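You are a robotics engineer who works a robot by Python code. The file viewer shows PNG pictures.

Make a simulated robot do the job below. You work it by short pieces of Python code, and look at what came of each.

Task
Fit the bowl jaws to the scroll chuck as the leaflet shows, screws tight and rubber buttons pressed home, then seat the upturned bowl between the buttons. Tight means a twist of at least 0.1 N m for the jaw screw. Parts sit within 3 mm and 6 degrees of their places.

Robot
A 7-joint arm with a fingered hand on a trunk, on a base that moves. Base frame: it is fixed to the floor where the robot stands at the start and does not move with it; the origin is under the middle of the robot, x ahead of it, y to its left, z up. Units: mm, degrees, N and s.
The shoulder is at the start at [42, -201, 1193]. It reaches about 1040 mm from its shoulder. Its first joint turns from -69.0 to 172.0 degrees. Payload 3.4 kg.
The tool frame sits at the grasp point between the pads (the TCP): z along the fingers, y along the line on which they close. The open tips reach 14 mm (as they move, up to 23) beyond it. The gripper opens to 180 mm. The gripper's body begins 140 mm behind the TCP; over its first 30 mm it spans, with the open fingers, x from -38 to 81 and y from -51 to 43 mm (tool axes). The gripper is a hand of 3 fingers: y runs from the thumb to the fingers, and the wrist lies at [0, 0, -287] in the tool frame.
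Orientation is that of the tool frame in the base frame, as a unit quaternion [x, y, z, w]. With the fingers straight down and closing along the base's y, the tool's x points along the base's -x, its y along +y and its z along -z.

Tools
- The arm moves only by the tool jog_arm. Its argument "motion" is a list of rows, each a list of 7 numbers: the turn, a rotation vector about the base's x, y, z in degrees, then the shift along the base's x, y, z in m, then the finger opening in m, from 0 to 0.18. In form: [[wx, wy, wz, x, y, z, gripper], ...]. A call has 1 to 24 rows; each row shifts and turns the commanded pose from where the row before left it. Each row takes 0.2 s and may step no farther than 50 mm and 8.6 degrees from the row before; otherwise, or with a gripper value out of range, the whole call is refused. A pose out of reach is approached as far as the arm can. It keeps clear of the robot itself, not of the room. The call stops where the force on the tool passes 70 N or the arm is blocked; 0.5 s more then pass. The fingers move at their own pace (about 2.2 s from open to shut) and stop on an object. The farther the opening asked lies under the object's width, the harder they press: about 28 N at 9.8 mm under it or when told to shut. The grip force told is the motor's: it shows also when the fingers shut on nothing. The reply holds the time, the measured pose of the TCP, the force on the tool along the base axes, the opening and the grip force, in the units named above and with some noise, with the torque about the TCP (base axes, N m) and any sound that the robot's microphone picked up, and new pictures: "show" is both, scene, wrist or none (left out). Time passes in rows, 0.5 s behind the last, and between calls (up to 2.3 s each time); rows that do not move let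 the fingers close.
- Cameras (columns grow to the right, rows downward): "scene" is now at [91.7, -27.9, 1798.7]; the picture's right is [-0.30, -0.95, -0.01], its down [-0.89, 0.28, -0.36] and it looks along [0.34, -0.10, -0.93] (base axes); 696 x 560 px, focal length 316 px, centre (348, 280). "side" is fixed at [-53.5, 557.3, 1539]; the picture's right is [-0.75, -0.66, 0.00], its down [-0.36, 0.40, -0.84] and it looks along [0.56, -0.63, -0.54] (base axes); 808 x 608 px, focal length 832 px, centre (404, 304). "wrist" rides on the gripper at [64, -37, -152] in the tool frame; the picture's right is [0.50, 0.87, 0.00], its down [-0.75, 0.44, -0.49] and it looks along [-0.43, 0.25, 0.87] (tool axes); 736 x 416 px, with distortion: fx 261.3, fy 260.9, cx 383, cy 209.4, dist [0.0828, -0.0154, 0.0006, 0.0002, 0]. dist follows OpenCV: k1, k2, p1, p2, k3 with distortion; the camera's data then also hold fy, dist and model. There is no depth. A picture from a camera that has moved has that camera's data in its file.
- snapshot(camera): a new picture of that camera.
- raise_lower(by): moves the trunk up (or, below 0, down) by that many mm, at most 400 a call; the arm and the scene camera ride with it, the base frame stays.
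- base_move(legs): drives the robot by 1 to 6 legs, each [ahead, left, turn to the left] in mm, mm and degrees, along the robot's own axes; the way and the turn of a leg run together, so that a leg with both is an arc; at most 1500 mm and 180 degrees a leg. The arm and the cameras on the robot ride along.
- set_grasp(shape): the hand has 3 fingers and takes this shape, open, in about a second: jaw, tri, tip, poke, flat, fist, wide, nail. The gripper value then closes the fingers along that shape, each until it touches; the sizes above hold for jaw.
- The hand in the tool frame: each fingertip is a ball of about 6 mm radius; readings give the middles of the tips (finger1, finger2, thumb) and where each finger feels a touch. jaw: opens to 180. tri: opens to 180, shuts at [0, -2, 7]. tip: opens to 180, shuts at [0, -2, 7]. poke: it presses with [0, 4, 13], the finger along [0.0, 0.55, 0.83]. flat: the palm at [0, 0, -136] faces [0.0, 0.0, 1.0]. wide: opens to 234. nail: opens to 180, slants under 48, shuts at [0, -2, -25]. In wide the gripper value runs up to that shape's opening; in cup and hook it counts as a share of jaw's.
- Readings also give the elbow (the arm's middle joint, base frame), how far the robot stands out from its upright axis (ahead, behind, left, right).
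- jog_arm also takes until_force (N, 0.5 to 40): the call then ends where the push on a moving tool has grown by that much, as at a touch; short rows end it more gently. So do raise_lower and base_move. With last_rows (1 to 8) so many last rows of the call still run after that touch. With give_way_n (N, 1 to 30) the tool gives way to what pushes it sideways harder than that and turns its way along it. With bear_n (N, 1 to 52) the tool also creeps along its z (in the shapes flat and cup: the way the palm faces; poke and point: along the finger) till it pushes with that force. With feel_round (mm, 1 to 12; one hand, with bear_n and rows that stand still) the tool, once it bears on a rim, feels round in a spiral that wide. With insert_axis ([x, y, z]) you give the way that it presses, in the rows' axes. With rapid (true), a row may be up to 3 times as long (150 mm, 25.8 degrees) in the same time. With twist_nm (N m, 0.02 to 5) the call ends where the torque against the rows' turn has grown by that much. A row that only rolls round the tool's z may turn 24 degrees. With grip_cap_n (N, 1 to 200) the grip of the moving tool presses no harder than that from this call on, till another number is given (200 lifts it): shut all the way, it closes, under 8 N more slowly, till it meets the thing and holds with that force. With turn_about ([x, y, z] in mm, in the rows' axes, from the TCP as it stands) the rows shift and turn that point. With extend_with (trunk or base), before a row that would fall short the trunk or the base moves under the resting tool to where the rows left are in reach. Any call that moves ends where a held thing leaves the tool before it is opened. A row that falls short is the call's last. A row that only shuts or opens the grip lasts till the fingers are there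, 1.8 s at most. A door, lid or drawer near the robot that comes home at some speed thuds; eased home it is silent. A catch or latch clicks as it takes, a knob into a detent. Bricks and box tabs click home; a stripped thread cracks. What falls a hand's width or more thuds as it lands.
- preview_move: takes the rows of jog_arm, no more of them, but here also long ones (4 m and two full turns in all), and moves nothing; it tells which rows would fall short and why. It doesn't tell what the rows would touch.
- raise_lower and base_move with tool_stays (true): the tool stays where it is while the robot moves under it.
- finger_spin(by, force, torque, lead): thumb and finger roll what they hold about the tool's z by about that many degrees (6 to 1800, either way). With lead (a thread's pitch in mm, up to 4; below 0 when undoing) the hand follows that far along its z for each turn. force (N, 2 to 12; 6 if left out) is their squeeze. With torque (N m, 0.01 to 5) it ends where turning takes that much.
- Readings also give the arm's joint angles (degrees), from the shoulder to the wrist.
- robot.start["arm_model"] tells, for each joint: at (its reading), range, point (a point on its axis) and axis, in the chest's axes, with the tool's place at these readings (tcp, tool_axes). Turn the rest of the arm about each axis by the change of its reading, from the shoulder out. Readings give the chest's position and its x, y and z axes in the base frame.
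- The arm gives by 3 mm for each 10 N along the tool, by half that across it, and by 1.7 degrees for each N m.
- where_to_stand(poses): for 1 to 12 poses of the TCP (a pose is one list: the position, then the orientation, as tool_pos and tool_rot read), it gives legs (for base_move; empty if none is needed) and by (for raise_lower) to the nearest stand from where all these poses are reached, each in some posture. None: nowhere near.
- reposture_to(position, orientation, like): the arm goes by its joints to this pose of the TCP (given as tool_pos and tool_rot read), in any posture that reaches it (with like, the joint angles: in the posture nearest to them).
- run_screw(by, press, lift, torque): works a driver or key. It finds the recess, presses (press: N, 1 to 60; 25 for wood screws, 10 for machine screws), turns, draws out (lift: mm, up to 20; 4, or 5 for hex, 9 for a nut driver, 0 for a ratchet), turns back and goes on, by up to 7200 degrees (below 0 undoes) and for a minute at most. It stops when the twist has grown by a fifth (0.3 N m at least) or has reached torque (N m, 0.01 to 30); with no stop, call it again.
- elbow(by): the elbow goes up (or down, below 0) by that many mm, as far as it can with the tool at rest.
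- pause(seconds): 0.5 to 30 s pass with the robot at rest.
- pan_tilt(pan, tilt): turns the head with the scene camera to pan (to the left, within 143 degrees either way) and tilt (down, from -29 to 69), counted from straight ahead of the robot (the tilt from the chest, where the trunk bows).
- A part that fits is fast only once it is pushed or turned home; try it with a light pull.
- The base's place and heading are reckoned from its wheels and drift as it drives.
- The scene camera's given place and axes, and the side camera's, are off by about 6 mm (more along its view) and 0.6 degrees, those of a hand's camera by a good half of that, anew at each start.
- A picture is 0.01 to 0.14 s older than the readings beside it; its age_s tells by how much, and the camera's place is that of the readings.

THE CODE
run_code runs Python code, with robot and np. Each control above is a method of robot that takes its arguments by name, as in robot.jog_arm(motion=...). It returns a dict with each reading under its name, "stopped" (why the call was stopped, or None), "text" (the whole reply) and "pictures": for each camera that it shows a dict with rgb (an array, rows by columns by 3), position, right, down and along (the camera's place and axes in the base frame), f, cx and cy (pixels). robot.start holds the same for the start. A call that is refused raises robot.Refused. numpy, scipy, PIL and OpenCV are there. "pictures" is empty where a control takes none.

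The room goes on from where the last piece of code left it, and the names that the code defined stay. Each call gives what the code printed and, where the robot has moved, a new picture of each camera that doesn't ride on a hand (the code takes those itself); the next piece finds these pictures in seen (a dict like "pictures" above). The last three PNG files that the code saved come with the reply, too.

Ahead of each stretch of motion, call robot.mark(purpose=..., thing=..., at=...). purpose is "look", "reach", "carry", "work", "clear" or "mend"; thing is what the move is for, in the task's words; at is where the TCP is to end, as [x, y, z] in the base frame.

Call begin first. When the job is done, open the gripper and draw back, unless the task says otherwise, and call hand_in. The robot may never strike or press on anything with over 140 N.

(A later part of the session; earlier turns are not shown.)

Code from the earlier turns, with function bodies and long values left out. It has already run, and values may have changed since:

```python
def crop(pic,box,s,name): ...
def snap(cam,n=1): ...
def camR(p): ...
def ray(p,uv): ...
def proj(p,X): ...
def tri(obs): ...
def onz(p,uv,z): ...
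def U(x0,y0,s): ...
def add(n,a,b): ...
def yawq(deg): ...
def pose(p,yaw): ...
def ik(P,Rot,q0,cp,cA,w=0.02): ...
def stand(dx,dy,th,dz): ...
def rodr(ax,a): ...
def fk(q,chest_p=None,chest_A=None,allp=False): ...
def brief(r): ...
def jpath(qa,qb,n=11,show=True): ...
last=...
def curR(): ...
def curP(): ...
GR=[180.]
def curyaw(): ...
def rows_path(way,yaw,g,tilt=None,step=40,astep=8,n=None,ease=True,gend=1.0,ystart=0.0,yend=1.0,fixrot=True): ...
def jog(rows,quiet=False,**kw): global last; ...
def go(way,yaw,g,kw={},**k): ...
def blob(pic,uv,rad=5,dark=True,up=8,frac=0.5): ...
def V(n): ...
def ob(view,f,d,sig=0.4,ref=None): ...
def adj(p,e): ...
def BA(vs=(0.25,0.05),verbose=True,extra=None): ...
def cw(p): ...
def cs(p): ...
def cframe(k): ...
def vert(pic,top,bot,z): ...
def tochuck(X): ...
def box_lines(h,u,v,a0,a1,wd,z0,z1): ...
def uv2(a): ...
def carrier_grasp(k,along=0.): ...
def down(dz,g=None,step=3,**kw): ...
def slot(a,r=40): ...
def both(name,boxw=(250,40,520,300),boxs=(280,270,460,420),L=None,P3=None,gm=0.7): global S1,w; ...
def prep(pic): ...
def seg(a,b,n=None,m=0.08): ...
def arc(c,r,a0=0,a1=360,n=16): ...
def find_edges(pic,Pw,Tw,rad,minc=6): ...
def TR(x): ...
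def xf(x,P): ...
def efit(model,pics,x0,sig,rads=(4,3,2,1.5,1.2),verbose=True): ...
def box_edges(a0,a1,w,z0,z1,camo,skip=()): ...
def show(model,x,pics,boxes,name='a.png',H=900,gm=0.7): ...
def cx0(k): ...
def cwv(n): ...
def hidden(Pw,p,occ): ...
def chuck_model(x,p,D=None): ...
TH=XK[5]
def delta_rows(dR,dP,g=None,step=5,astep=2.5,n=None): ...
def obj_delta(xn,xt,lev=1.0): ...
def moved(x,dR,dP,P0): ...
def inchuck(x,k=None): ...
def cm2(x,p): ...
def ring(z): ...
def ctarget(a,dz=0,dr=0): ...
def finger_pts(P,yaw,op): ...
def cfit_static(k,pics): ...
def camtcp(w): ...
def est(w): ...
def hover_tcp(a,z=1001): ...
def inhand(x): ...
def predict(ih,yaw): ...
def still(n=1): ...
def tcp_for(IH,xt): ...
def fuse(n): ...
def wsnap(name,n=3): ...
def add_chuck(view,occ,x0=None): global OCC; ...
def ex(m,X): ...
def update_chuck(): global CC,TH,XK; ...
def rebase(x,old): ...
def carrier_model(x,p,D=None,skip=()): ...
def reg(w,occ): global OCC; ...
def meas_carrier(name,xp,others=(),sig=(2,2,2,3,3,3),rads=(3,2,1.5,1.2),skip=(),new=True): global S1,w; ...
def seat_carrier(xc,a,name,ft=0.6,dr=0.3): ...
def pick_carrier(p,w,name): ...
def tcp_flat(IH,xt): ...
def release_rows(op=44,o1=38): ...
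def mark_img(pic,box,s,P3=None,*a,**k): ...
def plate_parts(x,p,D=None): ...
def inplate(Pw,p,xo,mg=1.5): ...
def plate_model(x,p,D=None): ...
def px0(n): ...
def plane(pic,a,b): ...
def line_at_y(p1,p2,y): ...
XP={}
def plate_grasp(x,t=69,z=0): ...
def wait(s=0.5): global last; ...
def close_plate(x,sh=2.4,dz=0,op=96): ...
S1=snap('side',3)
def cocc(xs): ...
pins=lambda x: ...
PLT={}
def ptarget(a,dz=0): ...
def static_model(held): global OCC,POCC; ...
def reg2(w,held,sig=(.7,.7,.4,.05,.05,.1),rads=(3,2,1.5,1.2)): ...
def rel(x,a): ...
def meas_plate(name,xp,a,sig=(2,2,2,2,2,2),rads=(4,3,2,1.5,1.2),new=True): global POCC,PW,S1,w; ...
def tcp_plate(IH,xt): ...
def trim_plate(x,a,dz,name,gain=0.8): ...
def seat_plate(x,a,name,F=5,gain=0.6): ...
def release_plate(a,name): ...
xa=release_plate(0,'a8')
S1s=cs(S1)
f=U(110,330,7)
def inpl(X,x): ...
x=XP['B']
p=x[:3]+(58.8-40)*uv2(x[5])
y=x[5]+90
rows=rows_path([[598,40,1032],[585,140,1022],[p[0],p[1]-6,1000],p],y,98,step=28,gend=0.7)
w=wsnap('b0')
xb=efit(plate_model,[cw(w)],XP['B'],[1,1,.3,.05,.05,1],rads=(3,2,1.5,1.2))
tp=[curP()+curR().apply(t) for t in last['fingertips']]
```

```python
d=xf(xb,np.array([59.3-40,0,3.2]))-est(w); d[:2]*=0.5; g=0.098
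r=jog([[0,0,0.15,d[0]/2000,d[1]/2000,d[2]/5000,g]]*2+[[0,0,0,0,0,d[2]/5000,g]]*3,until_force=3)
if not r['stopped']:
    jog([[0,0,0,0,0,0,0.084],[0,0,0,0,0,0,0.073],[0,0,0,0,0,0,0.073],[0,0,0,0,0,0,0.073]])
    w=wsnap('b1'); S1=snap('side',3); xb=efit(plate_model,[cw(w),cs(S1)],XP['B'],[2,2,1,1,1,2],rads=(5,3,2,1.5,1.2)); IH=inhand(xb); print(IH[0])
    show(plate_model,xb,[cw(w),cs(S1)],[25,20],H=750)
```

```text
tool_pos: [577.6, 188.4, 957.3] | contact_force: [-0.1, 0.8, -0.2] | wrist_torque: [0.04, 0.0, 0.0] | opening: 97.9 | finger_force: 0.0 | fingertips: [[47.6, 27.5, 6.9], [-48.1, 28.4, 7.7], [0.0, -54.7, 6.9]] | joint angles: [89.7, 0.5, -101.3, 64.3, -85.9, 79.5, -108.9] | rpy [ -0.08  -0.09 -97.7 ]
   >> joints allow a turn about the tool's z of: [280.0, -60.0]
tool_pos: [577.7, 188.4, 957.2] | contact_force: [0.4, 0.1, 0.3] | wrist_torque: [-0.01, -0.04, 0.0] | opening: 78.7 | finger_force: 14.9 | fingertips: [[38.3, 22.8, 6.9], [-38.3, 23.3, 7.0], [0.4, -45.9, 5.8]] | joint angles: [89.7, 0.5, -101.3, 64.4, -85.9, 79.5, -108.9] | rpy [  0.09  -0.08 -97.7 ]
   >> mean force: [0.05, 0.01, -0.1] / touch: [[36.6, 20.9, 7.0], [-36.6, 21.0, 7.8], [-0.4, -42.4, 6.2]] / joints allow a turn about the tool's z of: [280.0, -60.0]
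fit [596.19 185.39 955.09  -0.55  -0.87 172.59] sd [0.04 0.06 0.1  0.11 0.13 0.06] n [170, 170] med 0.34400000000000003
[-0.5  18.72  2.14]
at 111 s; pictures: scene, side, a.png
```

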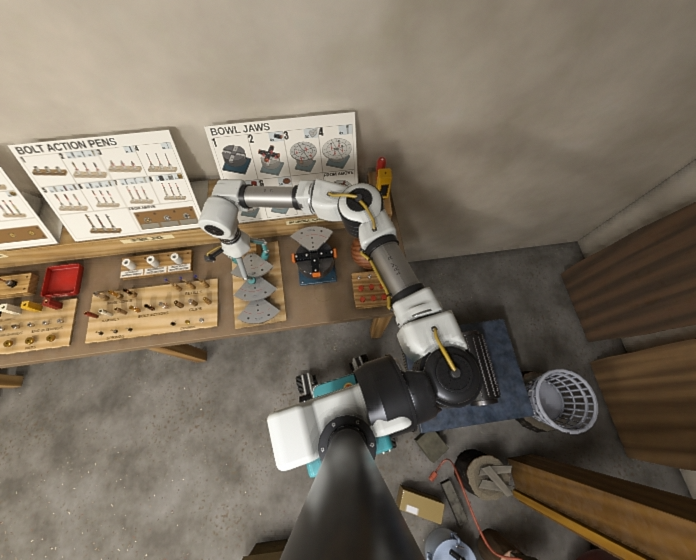

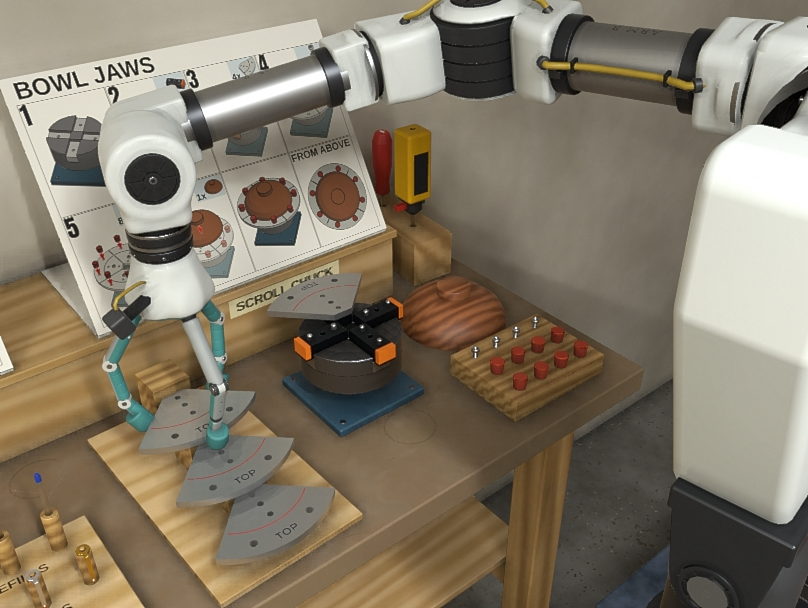

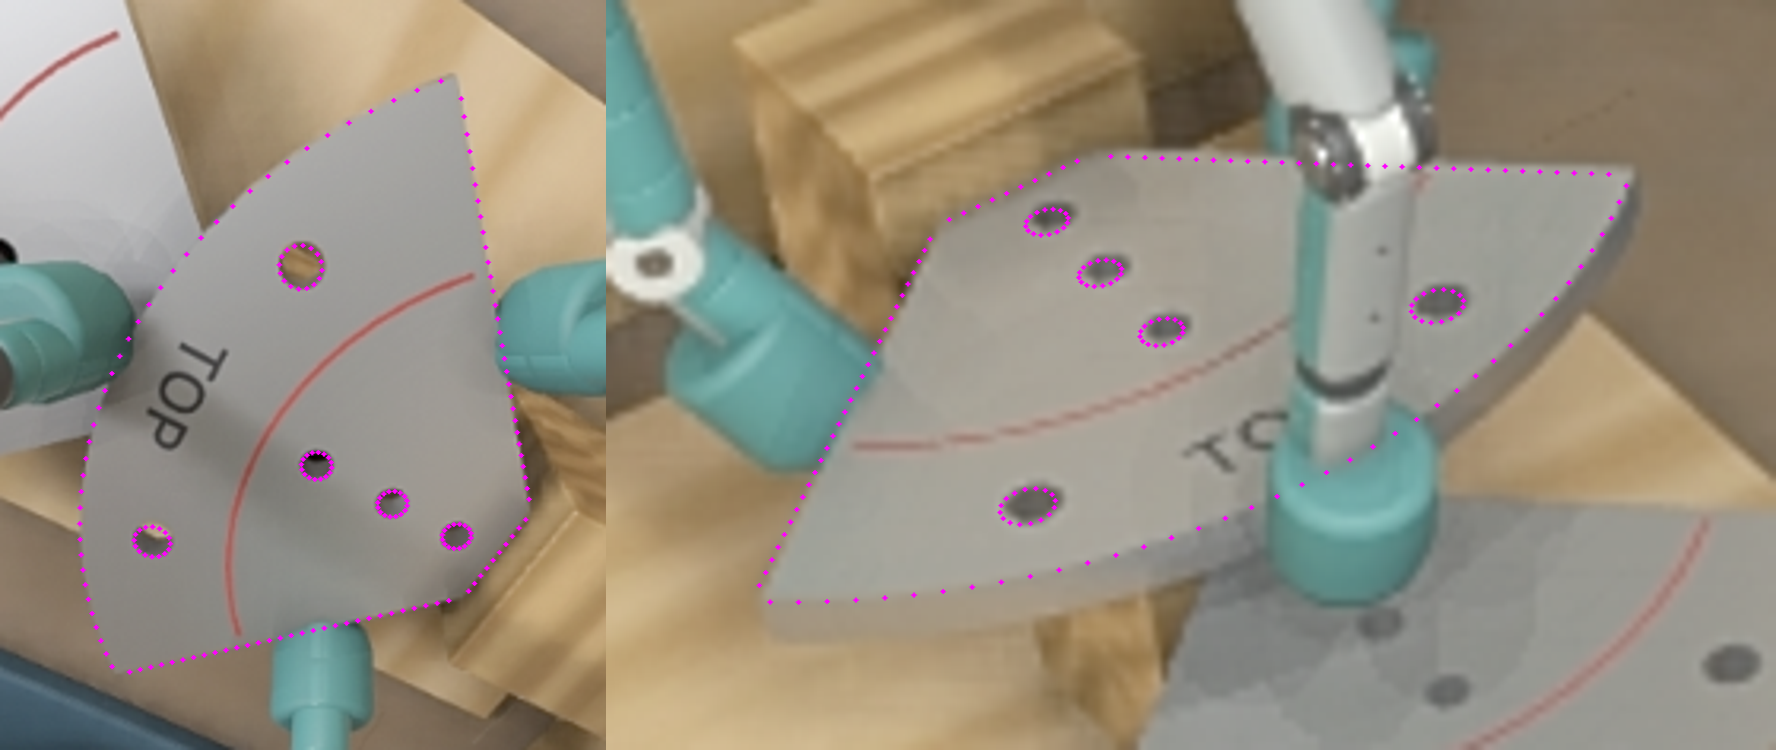

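```python
tp_,ty=tcp_plate(IH,ptarget(180,10)); ty%=360; print(tp_,ty)
robot.mark(purpose='carry',thing='bowl jaw plate',at=[float(tp_[0]),float(tp_[1]),996])
c=curP()
jog(rows_path([c+[-4,0,14],c+[-16,-8,42],[520,120,1020],[490,25,1019],[tp_[0],tp_[1],1013],tp_],ty,73,step=24)+still(2))
xb=meas_plate('b2',predict(IH,170),180)
```

```text
[ 483.03   -9.85 1005.34] 259.68138384429244
tool_pos: [482.6, -10.8, 1004.6] | contact_force: [0.1, -0.2, -1.3] | wrist_torque: [0.01, -0.02, 0.0] | opening: 78.9 | finger_force: 16.6 | fingertips: [[37.5, 21.8, 6.2], [-40.3, 21.1, 6.1], [-0.2, -47.1, 7.0]] | joint angles: [94.4, 33.1, -100.5, 105.2, -89.1, 81.5, -98.2] | rpy [   0.01   -0.16 -100.14]
   >> mean force: [-0.08, -0.06, -1.75] / touch: [[35.6, 19.1, 7.9], [-37.2, 19.7, 6.6], [-0.5, -43.8, 6.9]] / joints allow a turn about the tool's z of: [270.0, -70.0]
view shift [ 0.23 -0.85 -0.25 -0.02  0.02  0.1 ] 
plate (r,t,z,roll,pitch,yaw) [ 0.23  2.31  9.29 -0.12  0.1   0.13] wrist [0.22 2.35 0.14] side [0.15 2.31 0.06]
at 114 s; pictures: scene, side, a.png
```

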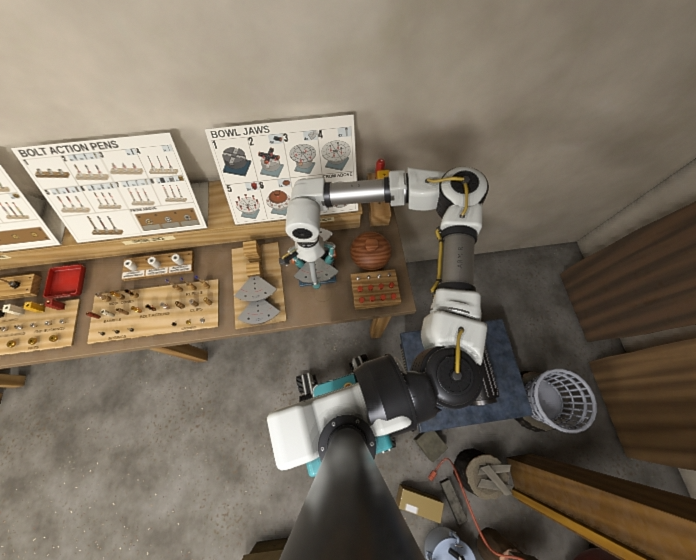

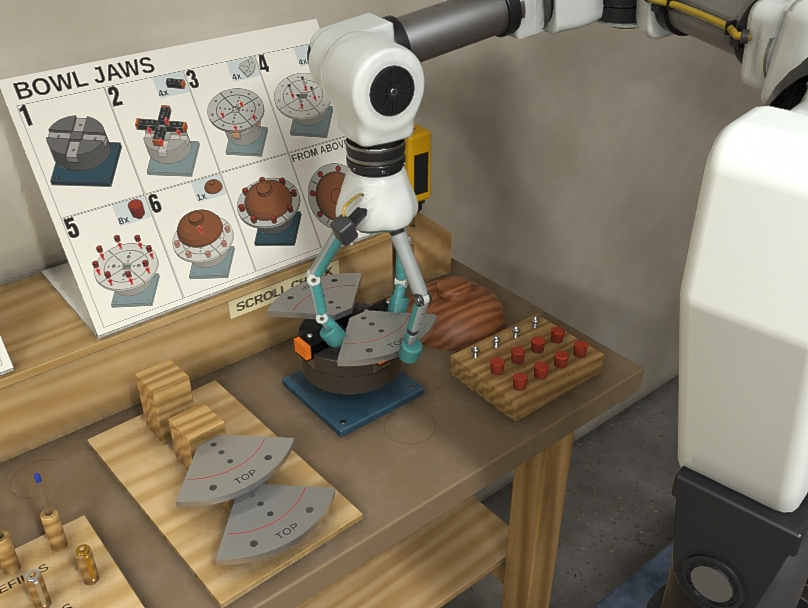

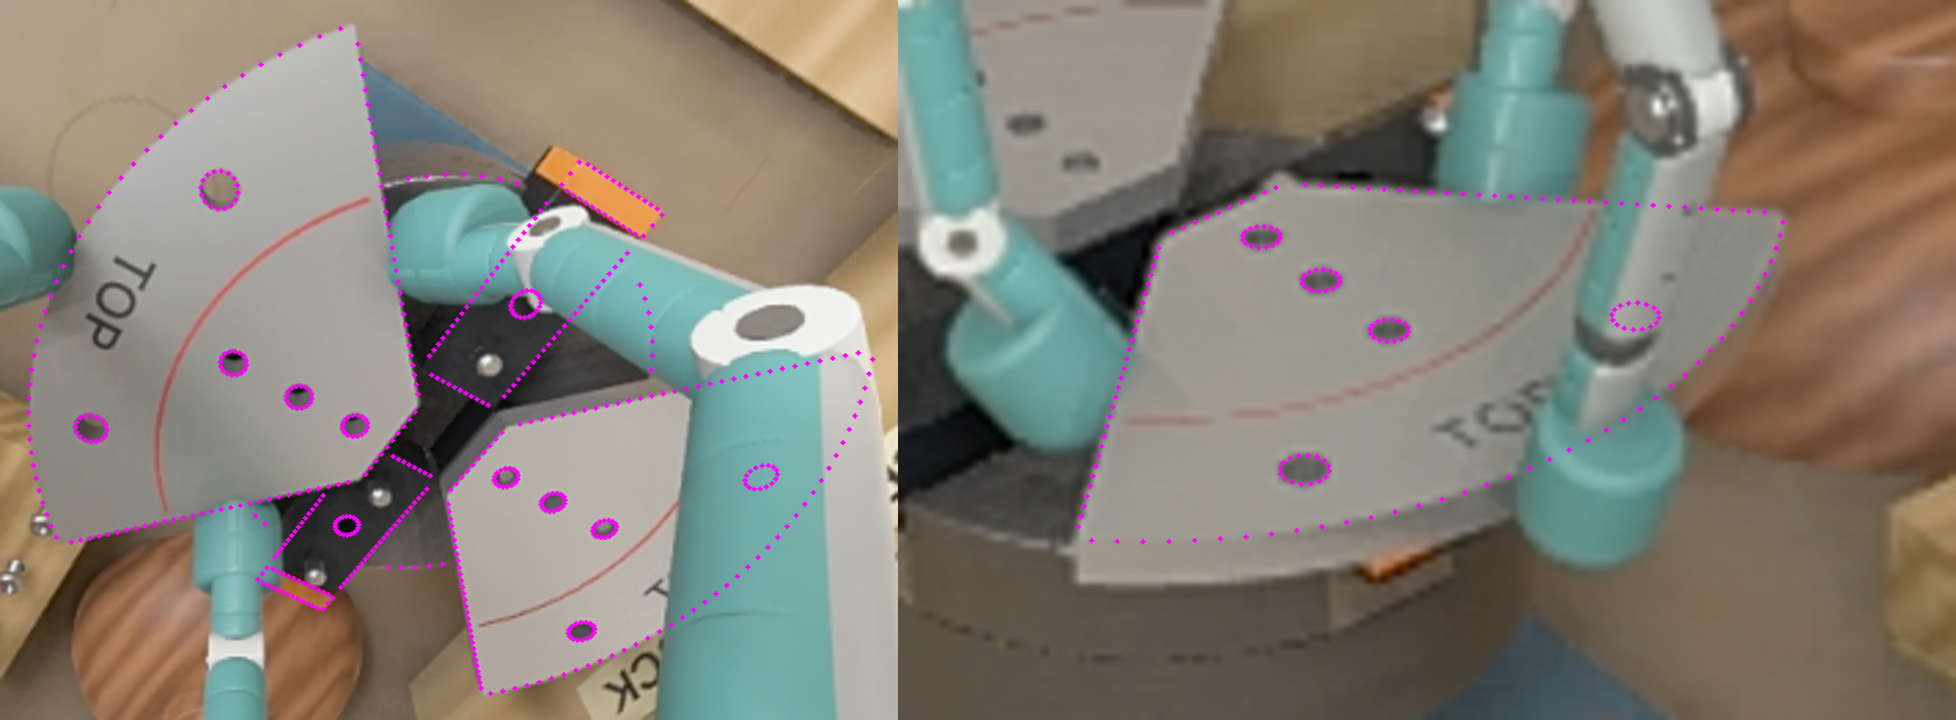

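```python
xb=trim_plate(xb,180,7.3,'b3',gain=0.7)
e=rel(xb,180)
if np.hypot(e[0],e[1])<1.0: xb=seat_plate(xb,180,'b4',gain=0.7)
```

```text
tool_pos: [483.8, -9.3, 1004.6] | contact_force: [-0.3, -0.2, -1.7] | wrist_torque: [-0.02, -0.01, -0.02] | opening: 78.9 | finger_force: 16.9 | fingertips: [[37.5, 21.8, 6.2], [-40.3, 21.1, 6.1], [-0.2, -47.1, 7.0]] | joint angles: [94.3, 32.8, -100.5, 104.9, -89.2, 81.4, -98.1] | rpy [   0.03   -0.32 -100.14]
   >> touch: [[36.0, 19.9, 7.3], [-37.0, 20.0, 7.6], [0.0, -44.8, 7.4]] / joints allow a turn about the tool's z of: [270.0, -70.0]
view shift [ 0.08 -0.73 -0.47  0.    0.01  0.16] 
plate (r,t,z,roll,pitch,yaw) [0.07 0.27 8.29 0.08 0.23 0.21] wrist [0.05 0.28 0.23] side [-0.01  0.37  0.04]
stopped: stopped in row 9: the force on the tool changed by as much as was asked; the commanded pose now lies on the row's line, as far along as the tool got | tool_pos: [486.3, -8.8, 995.4] | contact_force: [0.6, 0.1, 0.6] | wrist_torque: [0.02, -0.04, -0.02] | opening: 79.2 | finger_force: 17.8 | fingertips: [[37.5, 21.8, 6.2], [-40.1, 22.0, 7.6], [-0.3, -47.5, 6.9]] | joint angles: [93.5, 32.8, -100.8, 104.6, -89.9, 80.9, -97.9] | rpy [   0.01   -0.16 -100.62]
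   >> touch: [[36.5, 17.4, 7.3], [-36.9, 18.6, 6.5], [0.5, -45.4, 7.2]] / joints allow a turn about the tool's z of: [270.0, -70.0] / stopped in row 9: the force on the tool changed by as much as was asked; the commanded pose now lies on the row's line, as far along as the tool got
view shift [-0.6  -1.67 -0.19  0.   -0.    0.2 ] 
plate (r,t,z,roll,pitch,yaw) [-0.54  0.63  0.52 -0.3   0.23 -0.39] wrist [-0.54  0.7  -0.36] side [-0.68  0.62 -0.62]
at 118 s; pictures: scene, side, a.png
```

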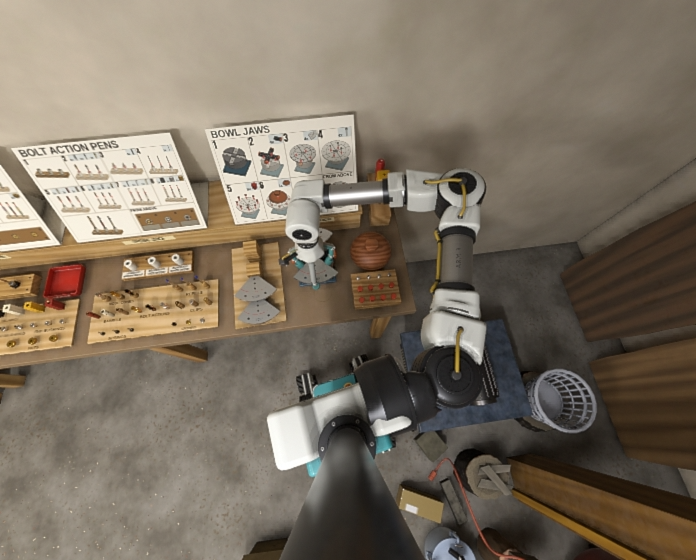

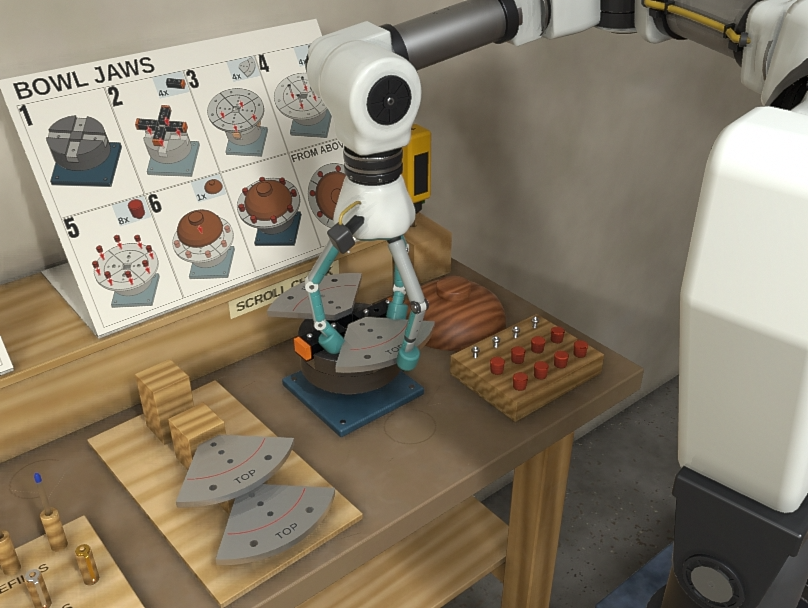

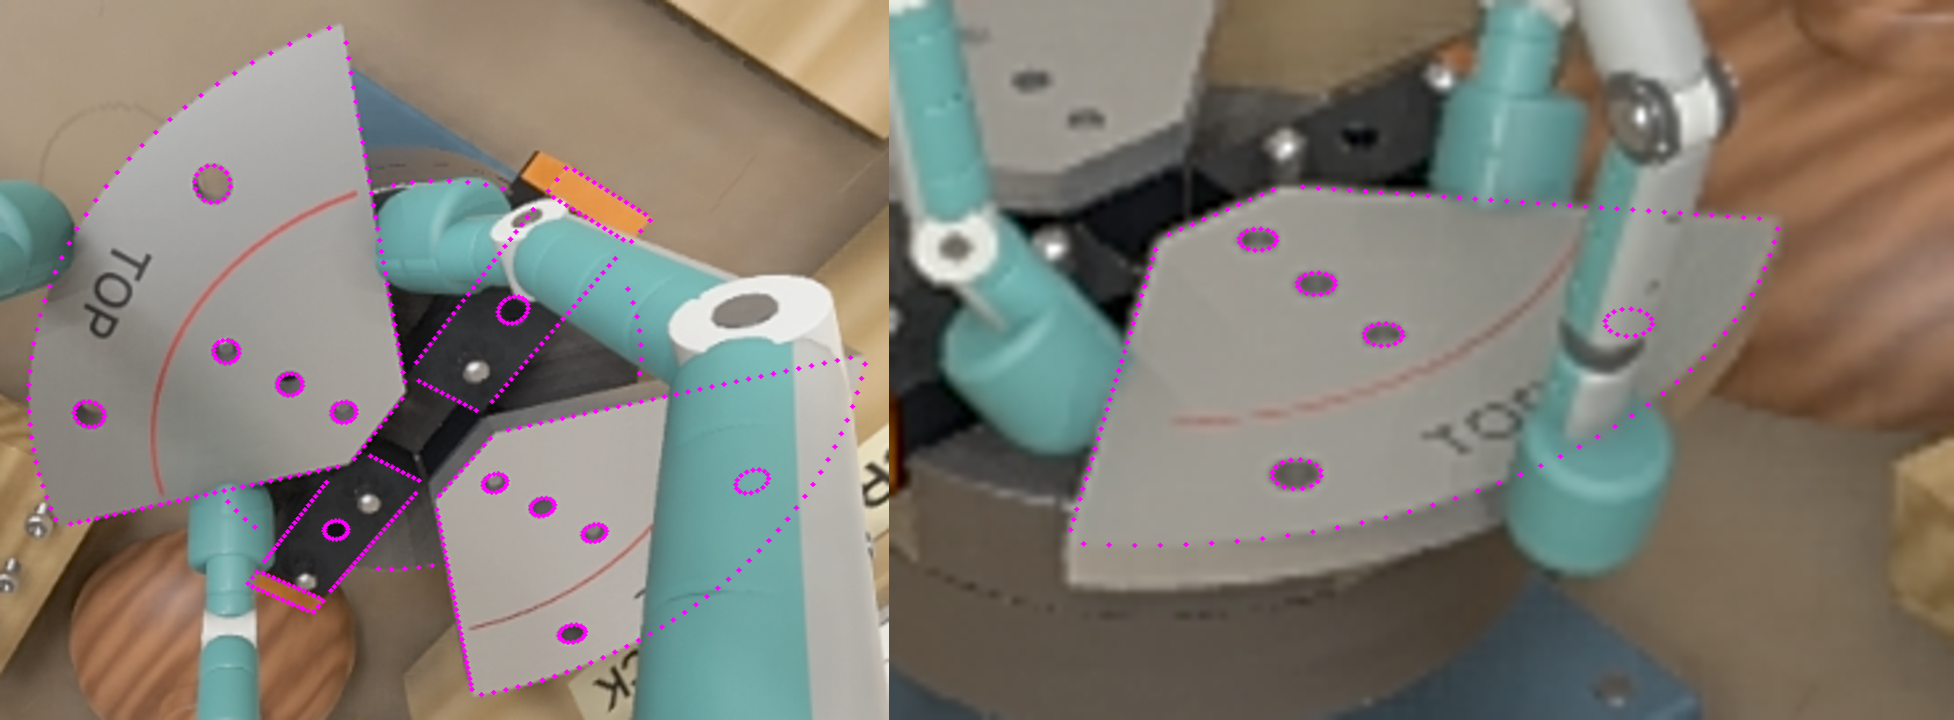

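```python
robot.mark(purpose='clear',thing='bowl jaw plate',at=[485,-9,1025])
jog([[0,0,0,0,0,0,0.098],[0,0,0,0,0,0.005,0.098],[0,0,0,0,0,0.011,0.098],[0,0,0,0,0,0.014,0.098]])
xb=meas_plate('b5',ptarget(180),180,sig=(2,2,1,1,1,2)); PLT[180]=xb; print(inchuck(xb))
x=XP['C']; p=x[:3]+22*uv2(x[5]); p[2]+=15.3+8; y=x[5]-90
robot.mark(purpose='reach',thing='bowl jaw plate',at=[float(p[0]),float(p[1]),950])
jog(rows_path([[484,30,1028],[492,150,1018],[p[0],p[1]-3,985],p],y,52,step=25,astep=8.4,gend=0.6,yend=0.92)+[[0,0,0,0,0,0,0.052]])
w=wsnap('c0'); POCC=[]; xc=efit(plate_model,[cw(w)],XP['C'],[1,1,.3,.05,.05,1],rads=(3,2,1.5,1.2)); print(est(w),p,'tcp in plate',inpl(est(w),xc))
mark_img(cw(w),(150,20,600,350),3,plate_model(xc,cw(w))[0],'b.png')
```

```text
tool_pos: [485.8, -9.5, 1024.6] | contact_force: [0.3, 0.7, -0.1] | wrist_torque: [-0.01, 0.0, 0.01] | opening: 98.4 | finger_force: 0.1 | fingertips: [[48.6, 26.6, 7.6], [-47.8, 26.9, 6.7], [-0.2, -55.4, 6.1]] | joint angles: [95.6, 33.1, -99.1, 105.0, -87.5, 83.2, -98.0] | rpy [   0.01   -0.16 -100.62]
   >> joints allow a turn about the tool's z of: [270.0, -70.0]
view shift [-0.4  -0.53 -0.31 -0.02  0.01  0.05] 
plate (r,t,z,roll,pitch,yaw) [-0.01  0.49  0.67 -0.26  0.23 -0.32] wrist [-0.02  0.5  -0.31] side [-0.06  0.61 -0.43]
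[40.41  0.69 28.57 -0.26  0.23 -0.51]
tool_pos: [501.3, 195.3, 959.1] | contact_force: [-0.7, -0.5, 0.9] | wrist_torque: [-0.01, 0.0, -0.01] | opening: 51.3 | finger_force: 0.0 | fingertips: [[27.4, 16.3, 6.8], [-27.8, 16.3, 7.4], [0.3, -32.0, 7.8]] | joint angles: [91.7, 1.6, -104.3, 78.3, -85.8, 76.6, 83.7] | rpy [ 0.15  0.17 82.3 ]
   >> joints allow a turn about the tool's z of: [90.0, -250.0]
fit [524.96 193.2  935.    -0.02  -0.01 172.17] sd [0.04 0.07 0.16 0.05 0.05 0.07] n [110] med 0.11599999999999999
[501.74 195.43 959.05] [503.11 196.22 958.45] tcp in plate [63.31  0.95 24.04]
at 126 s; pictures: scene, side, a.png, b.png
```

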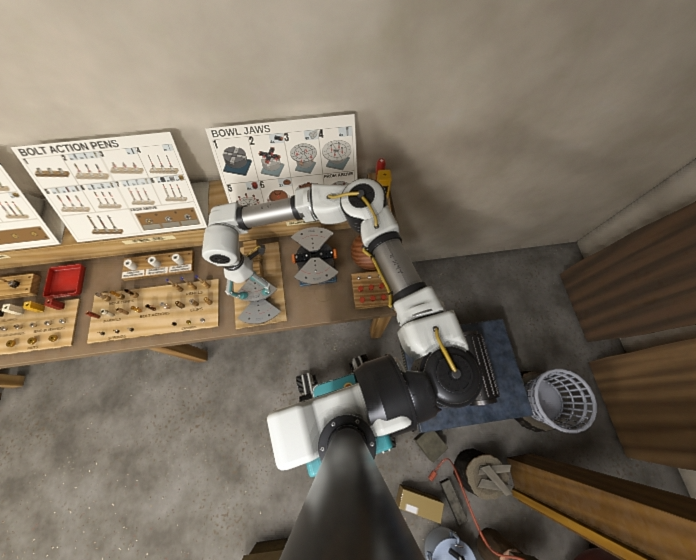

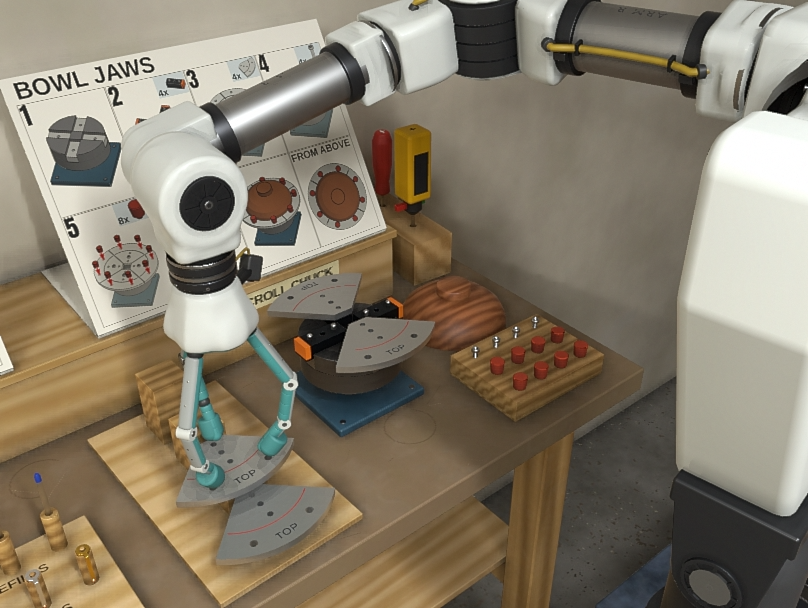

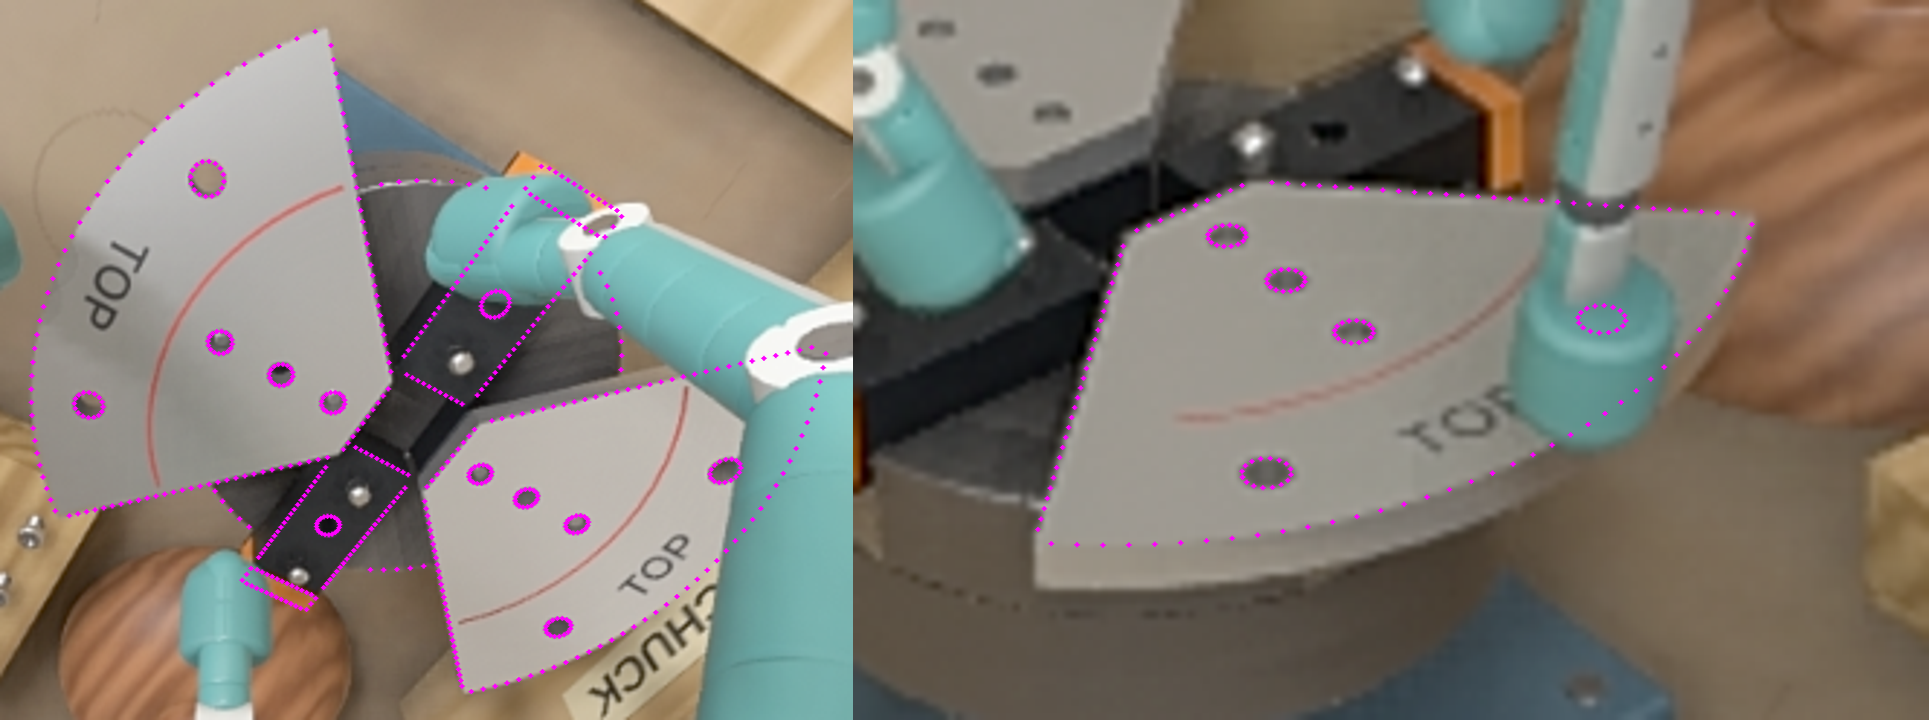

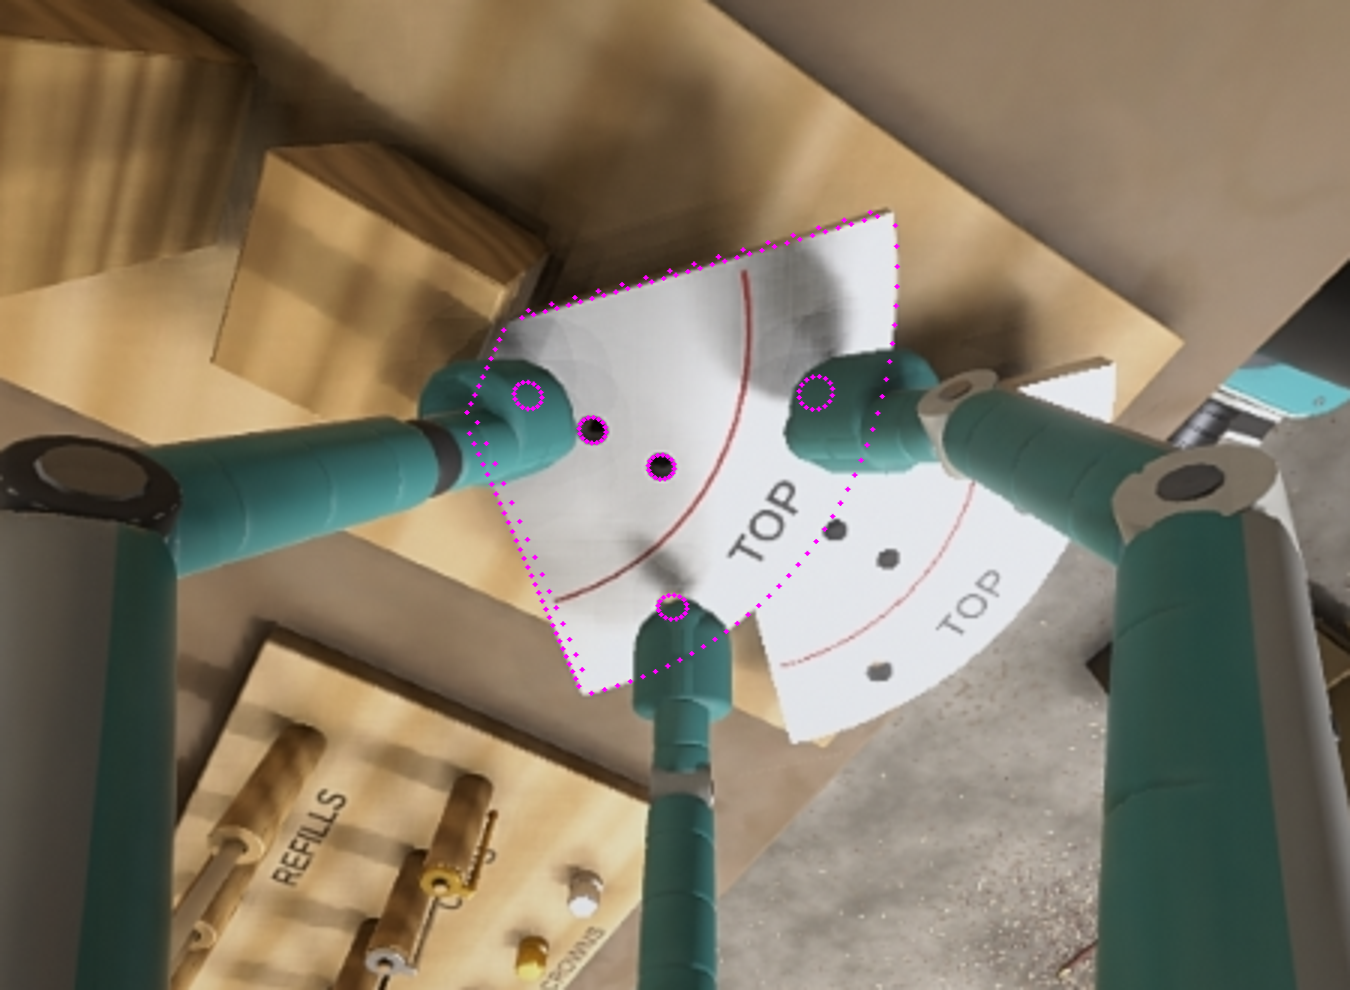

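```python
g=0.052
r=jog([[0,0,0,0,0,-0.004,g]]+[[0,0,0,0,0,-0.0015,g]]*6,until_force=3)
if r['stopped'] and len(r.get('touch',[]))>0:
    robot.mark(purpose='work',thing='bowl jaw plate',at=[499,196,950])
    u=uv2(xc[5])*1.5/1000
    jog([[0,0,0,0,0,0,g],[0,0,0,0,0,0,g],[0,0,2,u[0],u[1],0,g],[0,0,5,u[0]*0.6,u[1]*0.6,0,g]]+[[0,0,7,0,0,0,g]]*4+[[0,0,5,0,0,0,g]],bear_n=6)
w=wsnap('c1'); S1=snap('side',3); print(curyaw())
xc=efit(plate_model,[cw(w),cs(S1)],np.r_[curP()[:2]-23.3*uv2(curyaw()+90)[:2],935.1,0,0,curyaw()+90],[3,3,.5,.5,.5,4],rads=(8,6,4,3,2,1.5,1.2)); show(plate_model,xc,[cw(w),cs(S1)],[40,30],H=750)
```

```text
stopped: stopped in row 7: the force on the tool changed by as much as was asked; the commanded pose now lies on the row's line, as far along as the tool got | tool_pos: [502.1, 198.0, 950.2] | contact_force: [0.6, -0.3, 0.5] | wrist_torque: [0.0, 0.02, -0.01] | opening: 51.8 | finger_force: 0.0 | fingertips: [[27.4, 16.3, 6.8], [-27.8, 16.3, 7.4], [-0.1, -32.0, 7.5]] | joint angles: [90.9, 1.2, -104.8, 77.6, -86.4, 75.9, 83.5] | rpy [ 0.15  0.17 82.3 ]
   >> joints allow a turn about the tool's z of: [90.0, -250.0] / stopped in row 7: the force on the tool changed by as much as was asked; the commanded pose now lies on the row's line, as far along as the tool got
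82.29661735854452
fit [524.3  194.01 936.07  -0.1   -0.03 172.17] sd [0.04 0.05 0.09 0.1  0.14 0.06] n [104, 110] med 0.15600000000000003
at 128 s; pictures: scene, side, a.png
```

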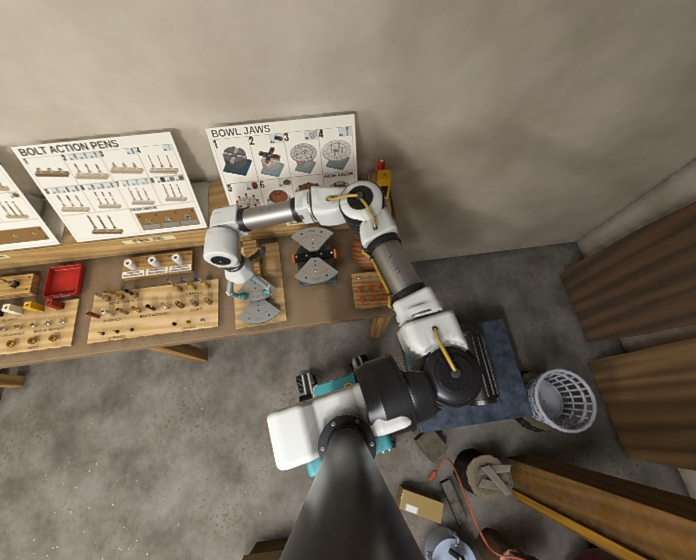

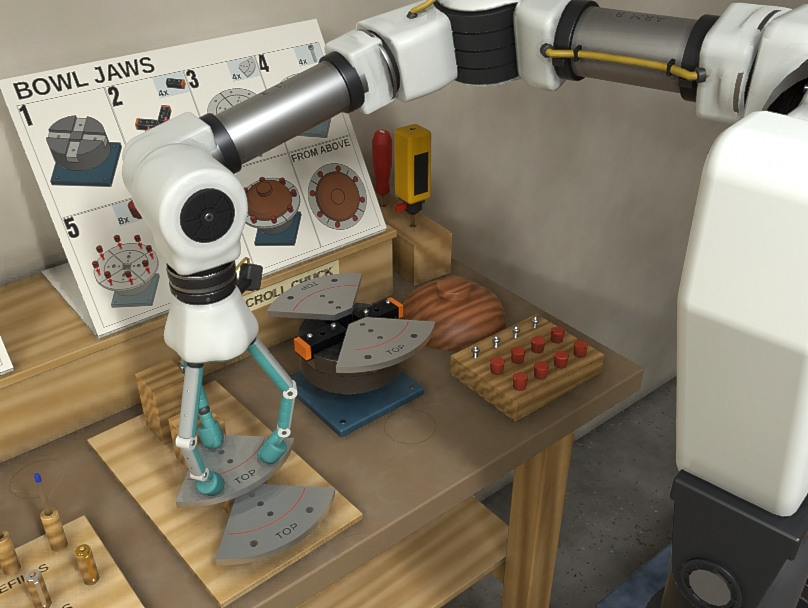

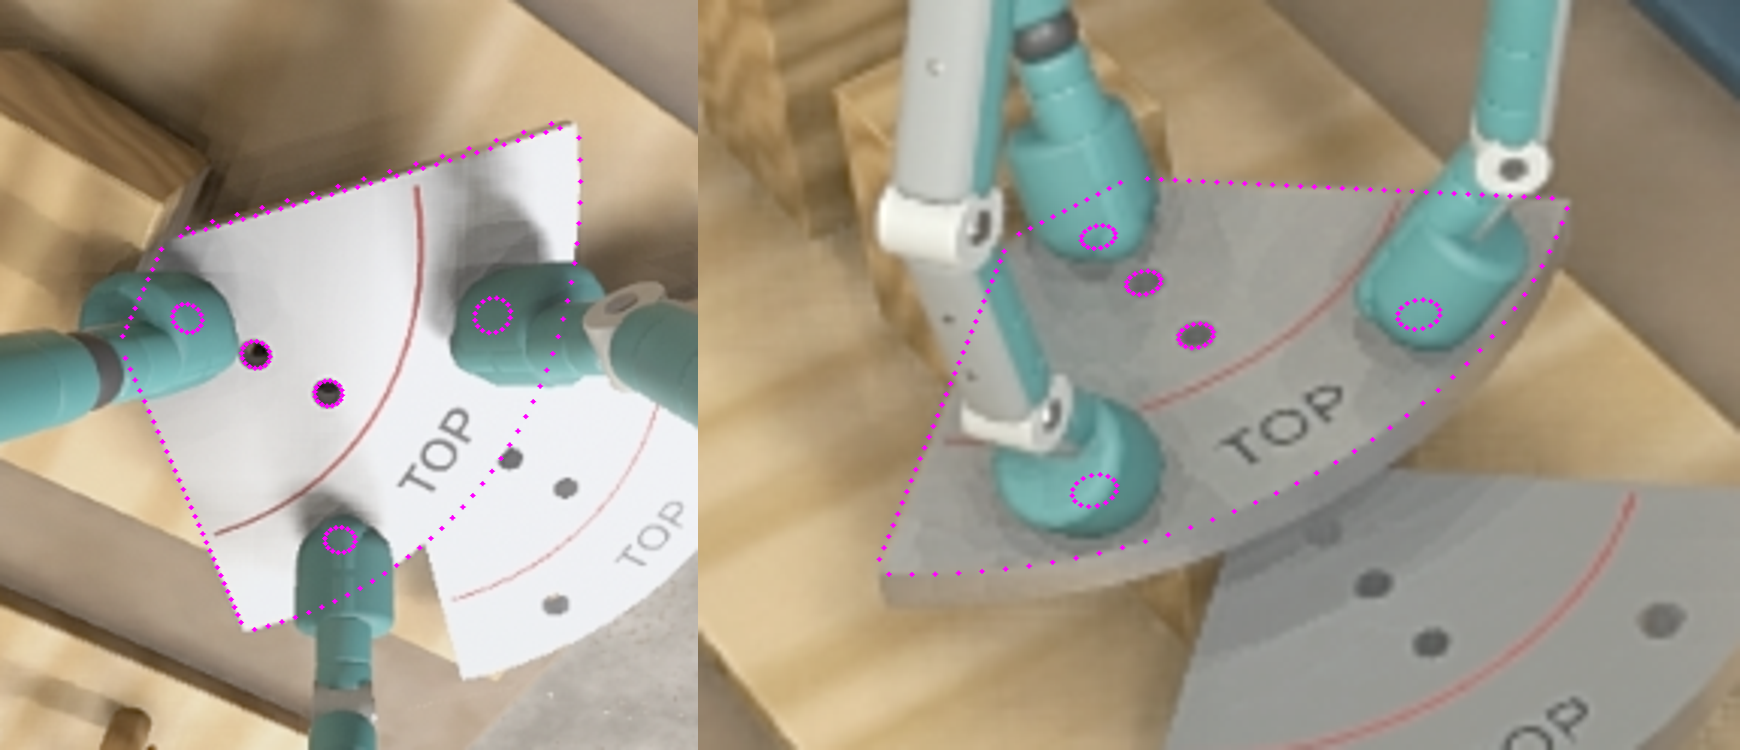

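```python
robot.mark(purpose='work',thing='bowl jaw plate',at=[499,197,949])
def swivel(x,sgn):
    u=uv2(x[5])*1.5/1000; g=GR[0]/1000
    jog([[0,0,0,0,0,0,g],[0,0,0,0,0,0,g],[0,0,2*sgn,u[0],u[1],0,g],[0,0,5*sgn,u[0]*0.6,u[1]*0.6,0,g]]+[[0,0,7*sgn,0,0,0,g]]*4+[[0,0,5*sgn,0,0,0,g]],bear_n=6)
swivel(xc,1)
w=wsnap('c2'); S1=snap('side',3); print(curyaw())
xc=efit(plate_model,[cw(w),cs(S1)],np.r_[curP()[:2]-23.3*uv2(curyaw()+90)[:2],935.1,0,0,curyaw()+90],[3,3,.5,.5,.5,4],rads=(8,6,4,3,2,1.5,1.2)); show(plate_model,xc,[cw(w),cs(S1)],[40,30],H=750)
```

```text
tool_pos: [498.3, 197.3, 948.3] | contact_force: [-0.4, -1.2, 4.0] | wrist_torque: [0.11, -0.05, -0.04] | opening: 52.8 | finger_force: 5.1 | fingertips: [[29.5, 14.5, 7.0], [-27.4, 15.6, 6.5], [-0.3, -33.3, 7.1]] | joint angles: [90.3, 1.6, -104.0, 78.4, -87.4, 76.1, 44.5] | rpy [ -0.04  -0.16 122.1 ]
   >> touch: [[32.0, 12.2, 14.3], [-26.7, 16.9, 13.5], [-0.8, -35.5, 14.6]] / joints allow a turn about the tool's z of: [130.0, -210.0]
122.1023376169527
fit [524.82 208.16 934.96   0.15  -0.33 204.25] sd [0.04 0.06 0.1  0.13 0.2  0.06] n [120, 109] med 0.2
at 130 s; pictures: scene, side, a.png
```

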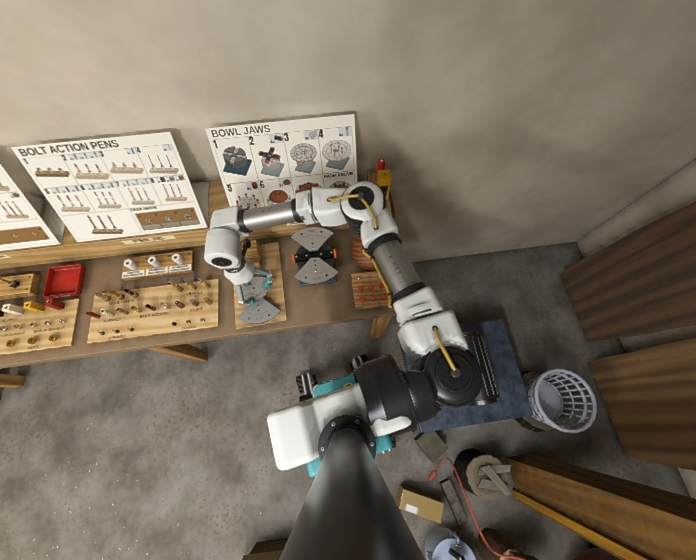

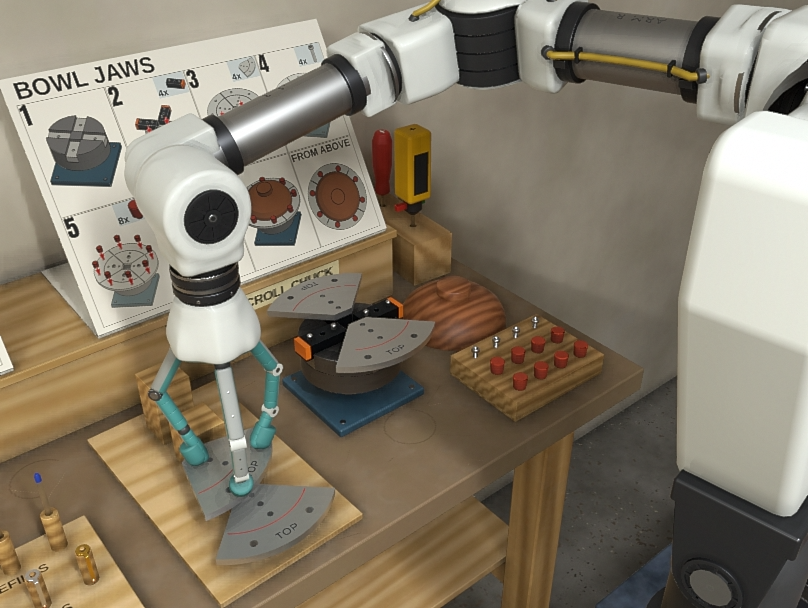

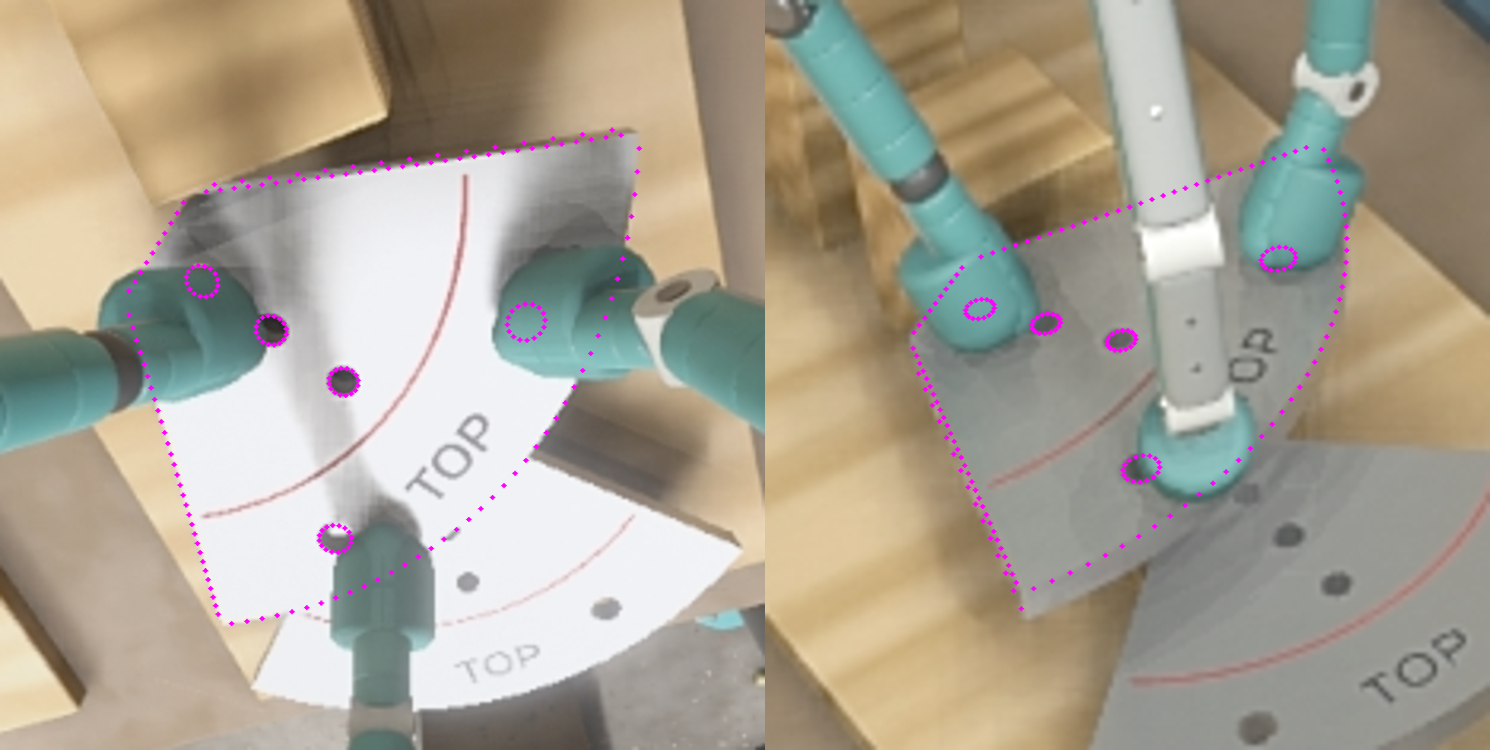

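```python
robot.mark(purpose='reach',thing='bowl jaw plate',at=[499,197,938])
def spread(x,name):
    p=x[:3]+28.5*uv2(x[5]); p[2]=x[2]+15.3+5; c=curP(); d=p-c; dy=x[5]-90-curyaw(); g=GR[0]/1000
    jog([[0,0,0,0,0,(d[2]-1)/1000,g],[0,0,dy/2,d[0]/2000,d[1]/2000,0.001,g],[0,0,dy/2,d[0]/2000,d[1]/2000,0,0.08],[0,0,0,0,0,0,0.114]])
    w=wsnap(name); POCC[:]=[]; x2=efit(plate_model,[cw(w)],x,[2,2,.3,.05,.05,2],rads=(4,3,2,1.5,1.2)); print('tcp in plate',inpl(est(w),x2),curyaw()+90-x2[5])
    tp=[curP()+curR().apply(t) for t in last['fingertips']]
    mark_img(cw(w),(150,20,600,350),3,plate_model(x2,cw(w))[0],'a.png',[(t-[0,0,17],6) for t in tp]); return w,x2
xc[2]=935.15; w,xc=spread(xc,'c3')
```

```text
tool_pos: [500.1, 196.0, 951.9] | contact_force: [-0.3, 0.1, -0.3] | wrist_torque: [0.0, -0.04, 0.03] | opening: 113.5 | finger_force: 0.0 | fingertips: [[54.1, 31.7, 6.8], [-55.3, 31.9, 6.4], [-0.6, -63.0, 7.1]] | joint angles: [90.6, 1.8, -103.8, 78.6, -87.1, 76.4, 52.1] | rpy [  0.03  -0.25 114.4 ]
   >> joints allow a turn about the tool's z of: [120.0, -220.0]
fit [525.5  211.88 934.83   0.13  -0.32 203.09] sd [0.04 0.05 0.12 0.05 0.05 0.06] n [185] med 0.16000000000000003
tcp in plate [69.54  4.66 17.11] 1.3135075185145126
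at 132 s; pictures: scene, side, a.png
```

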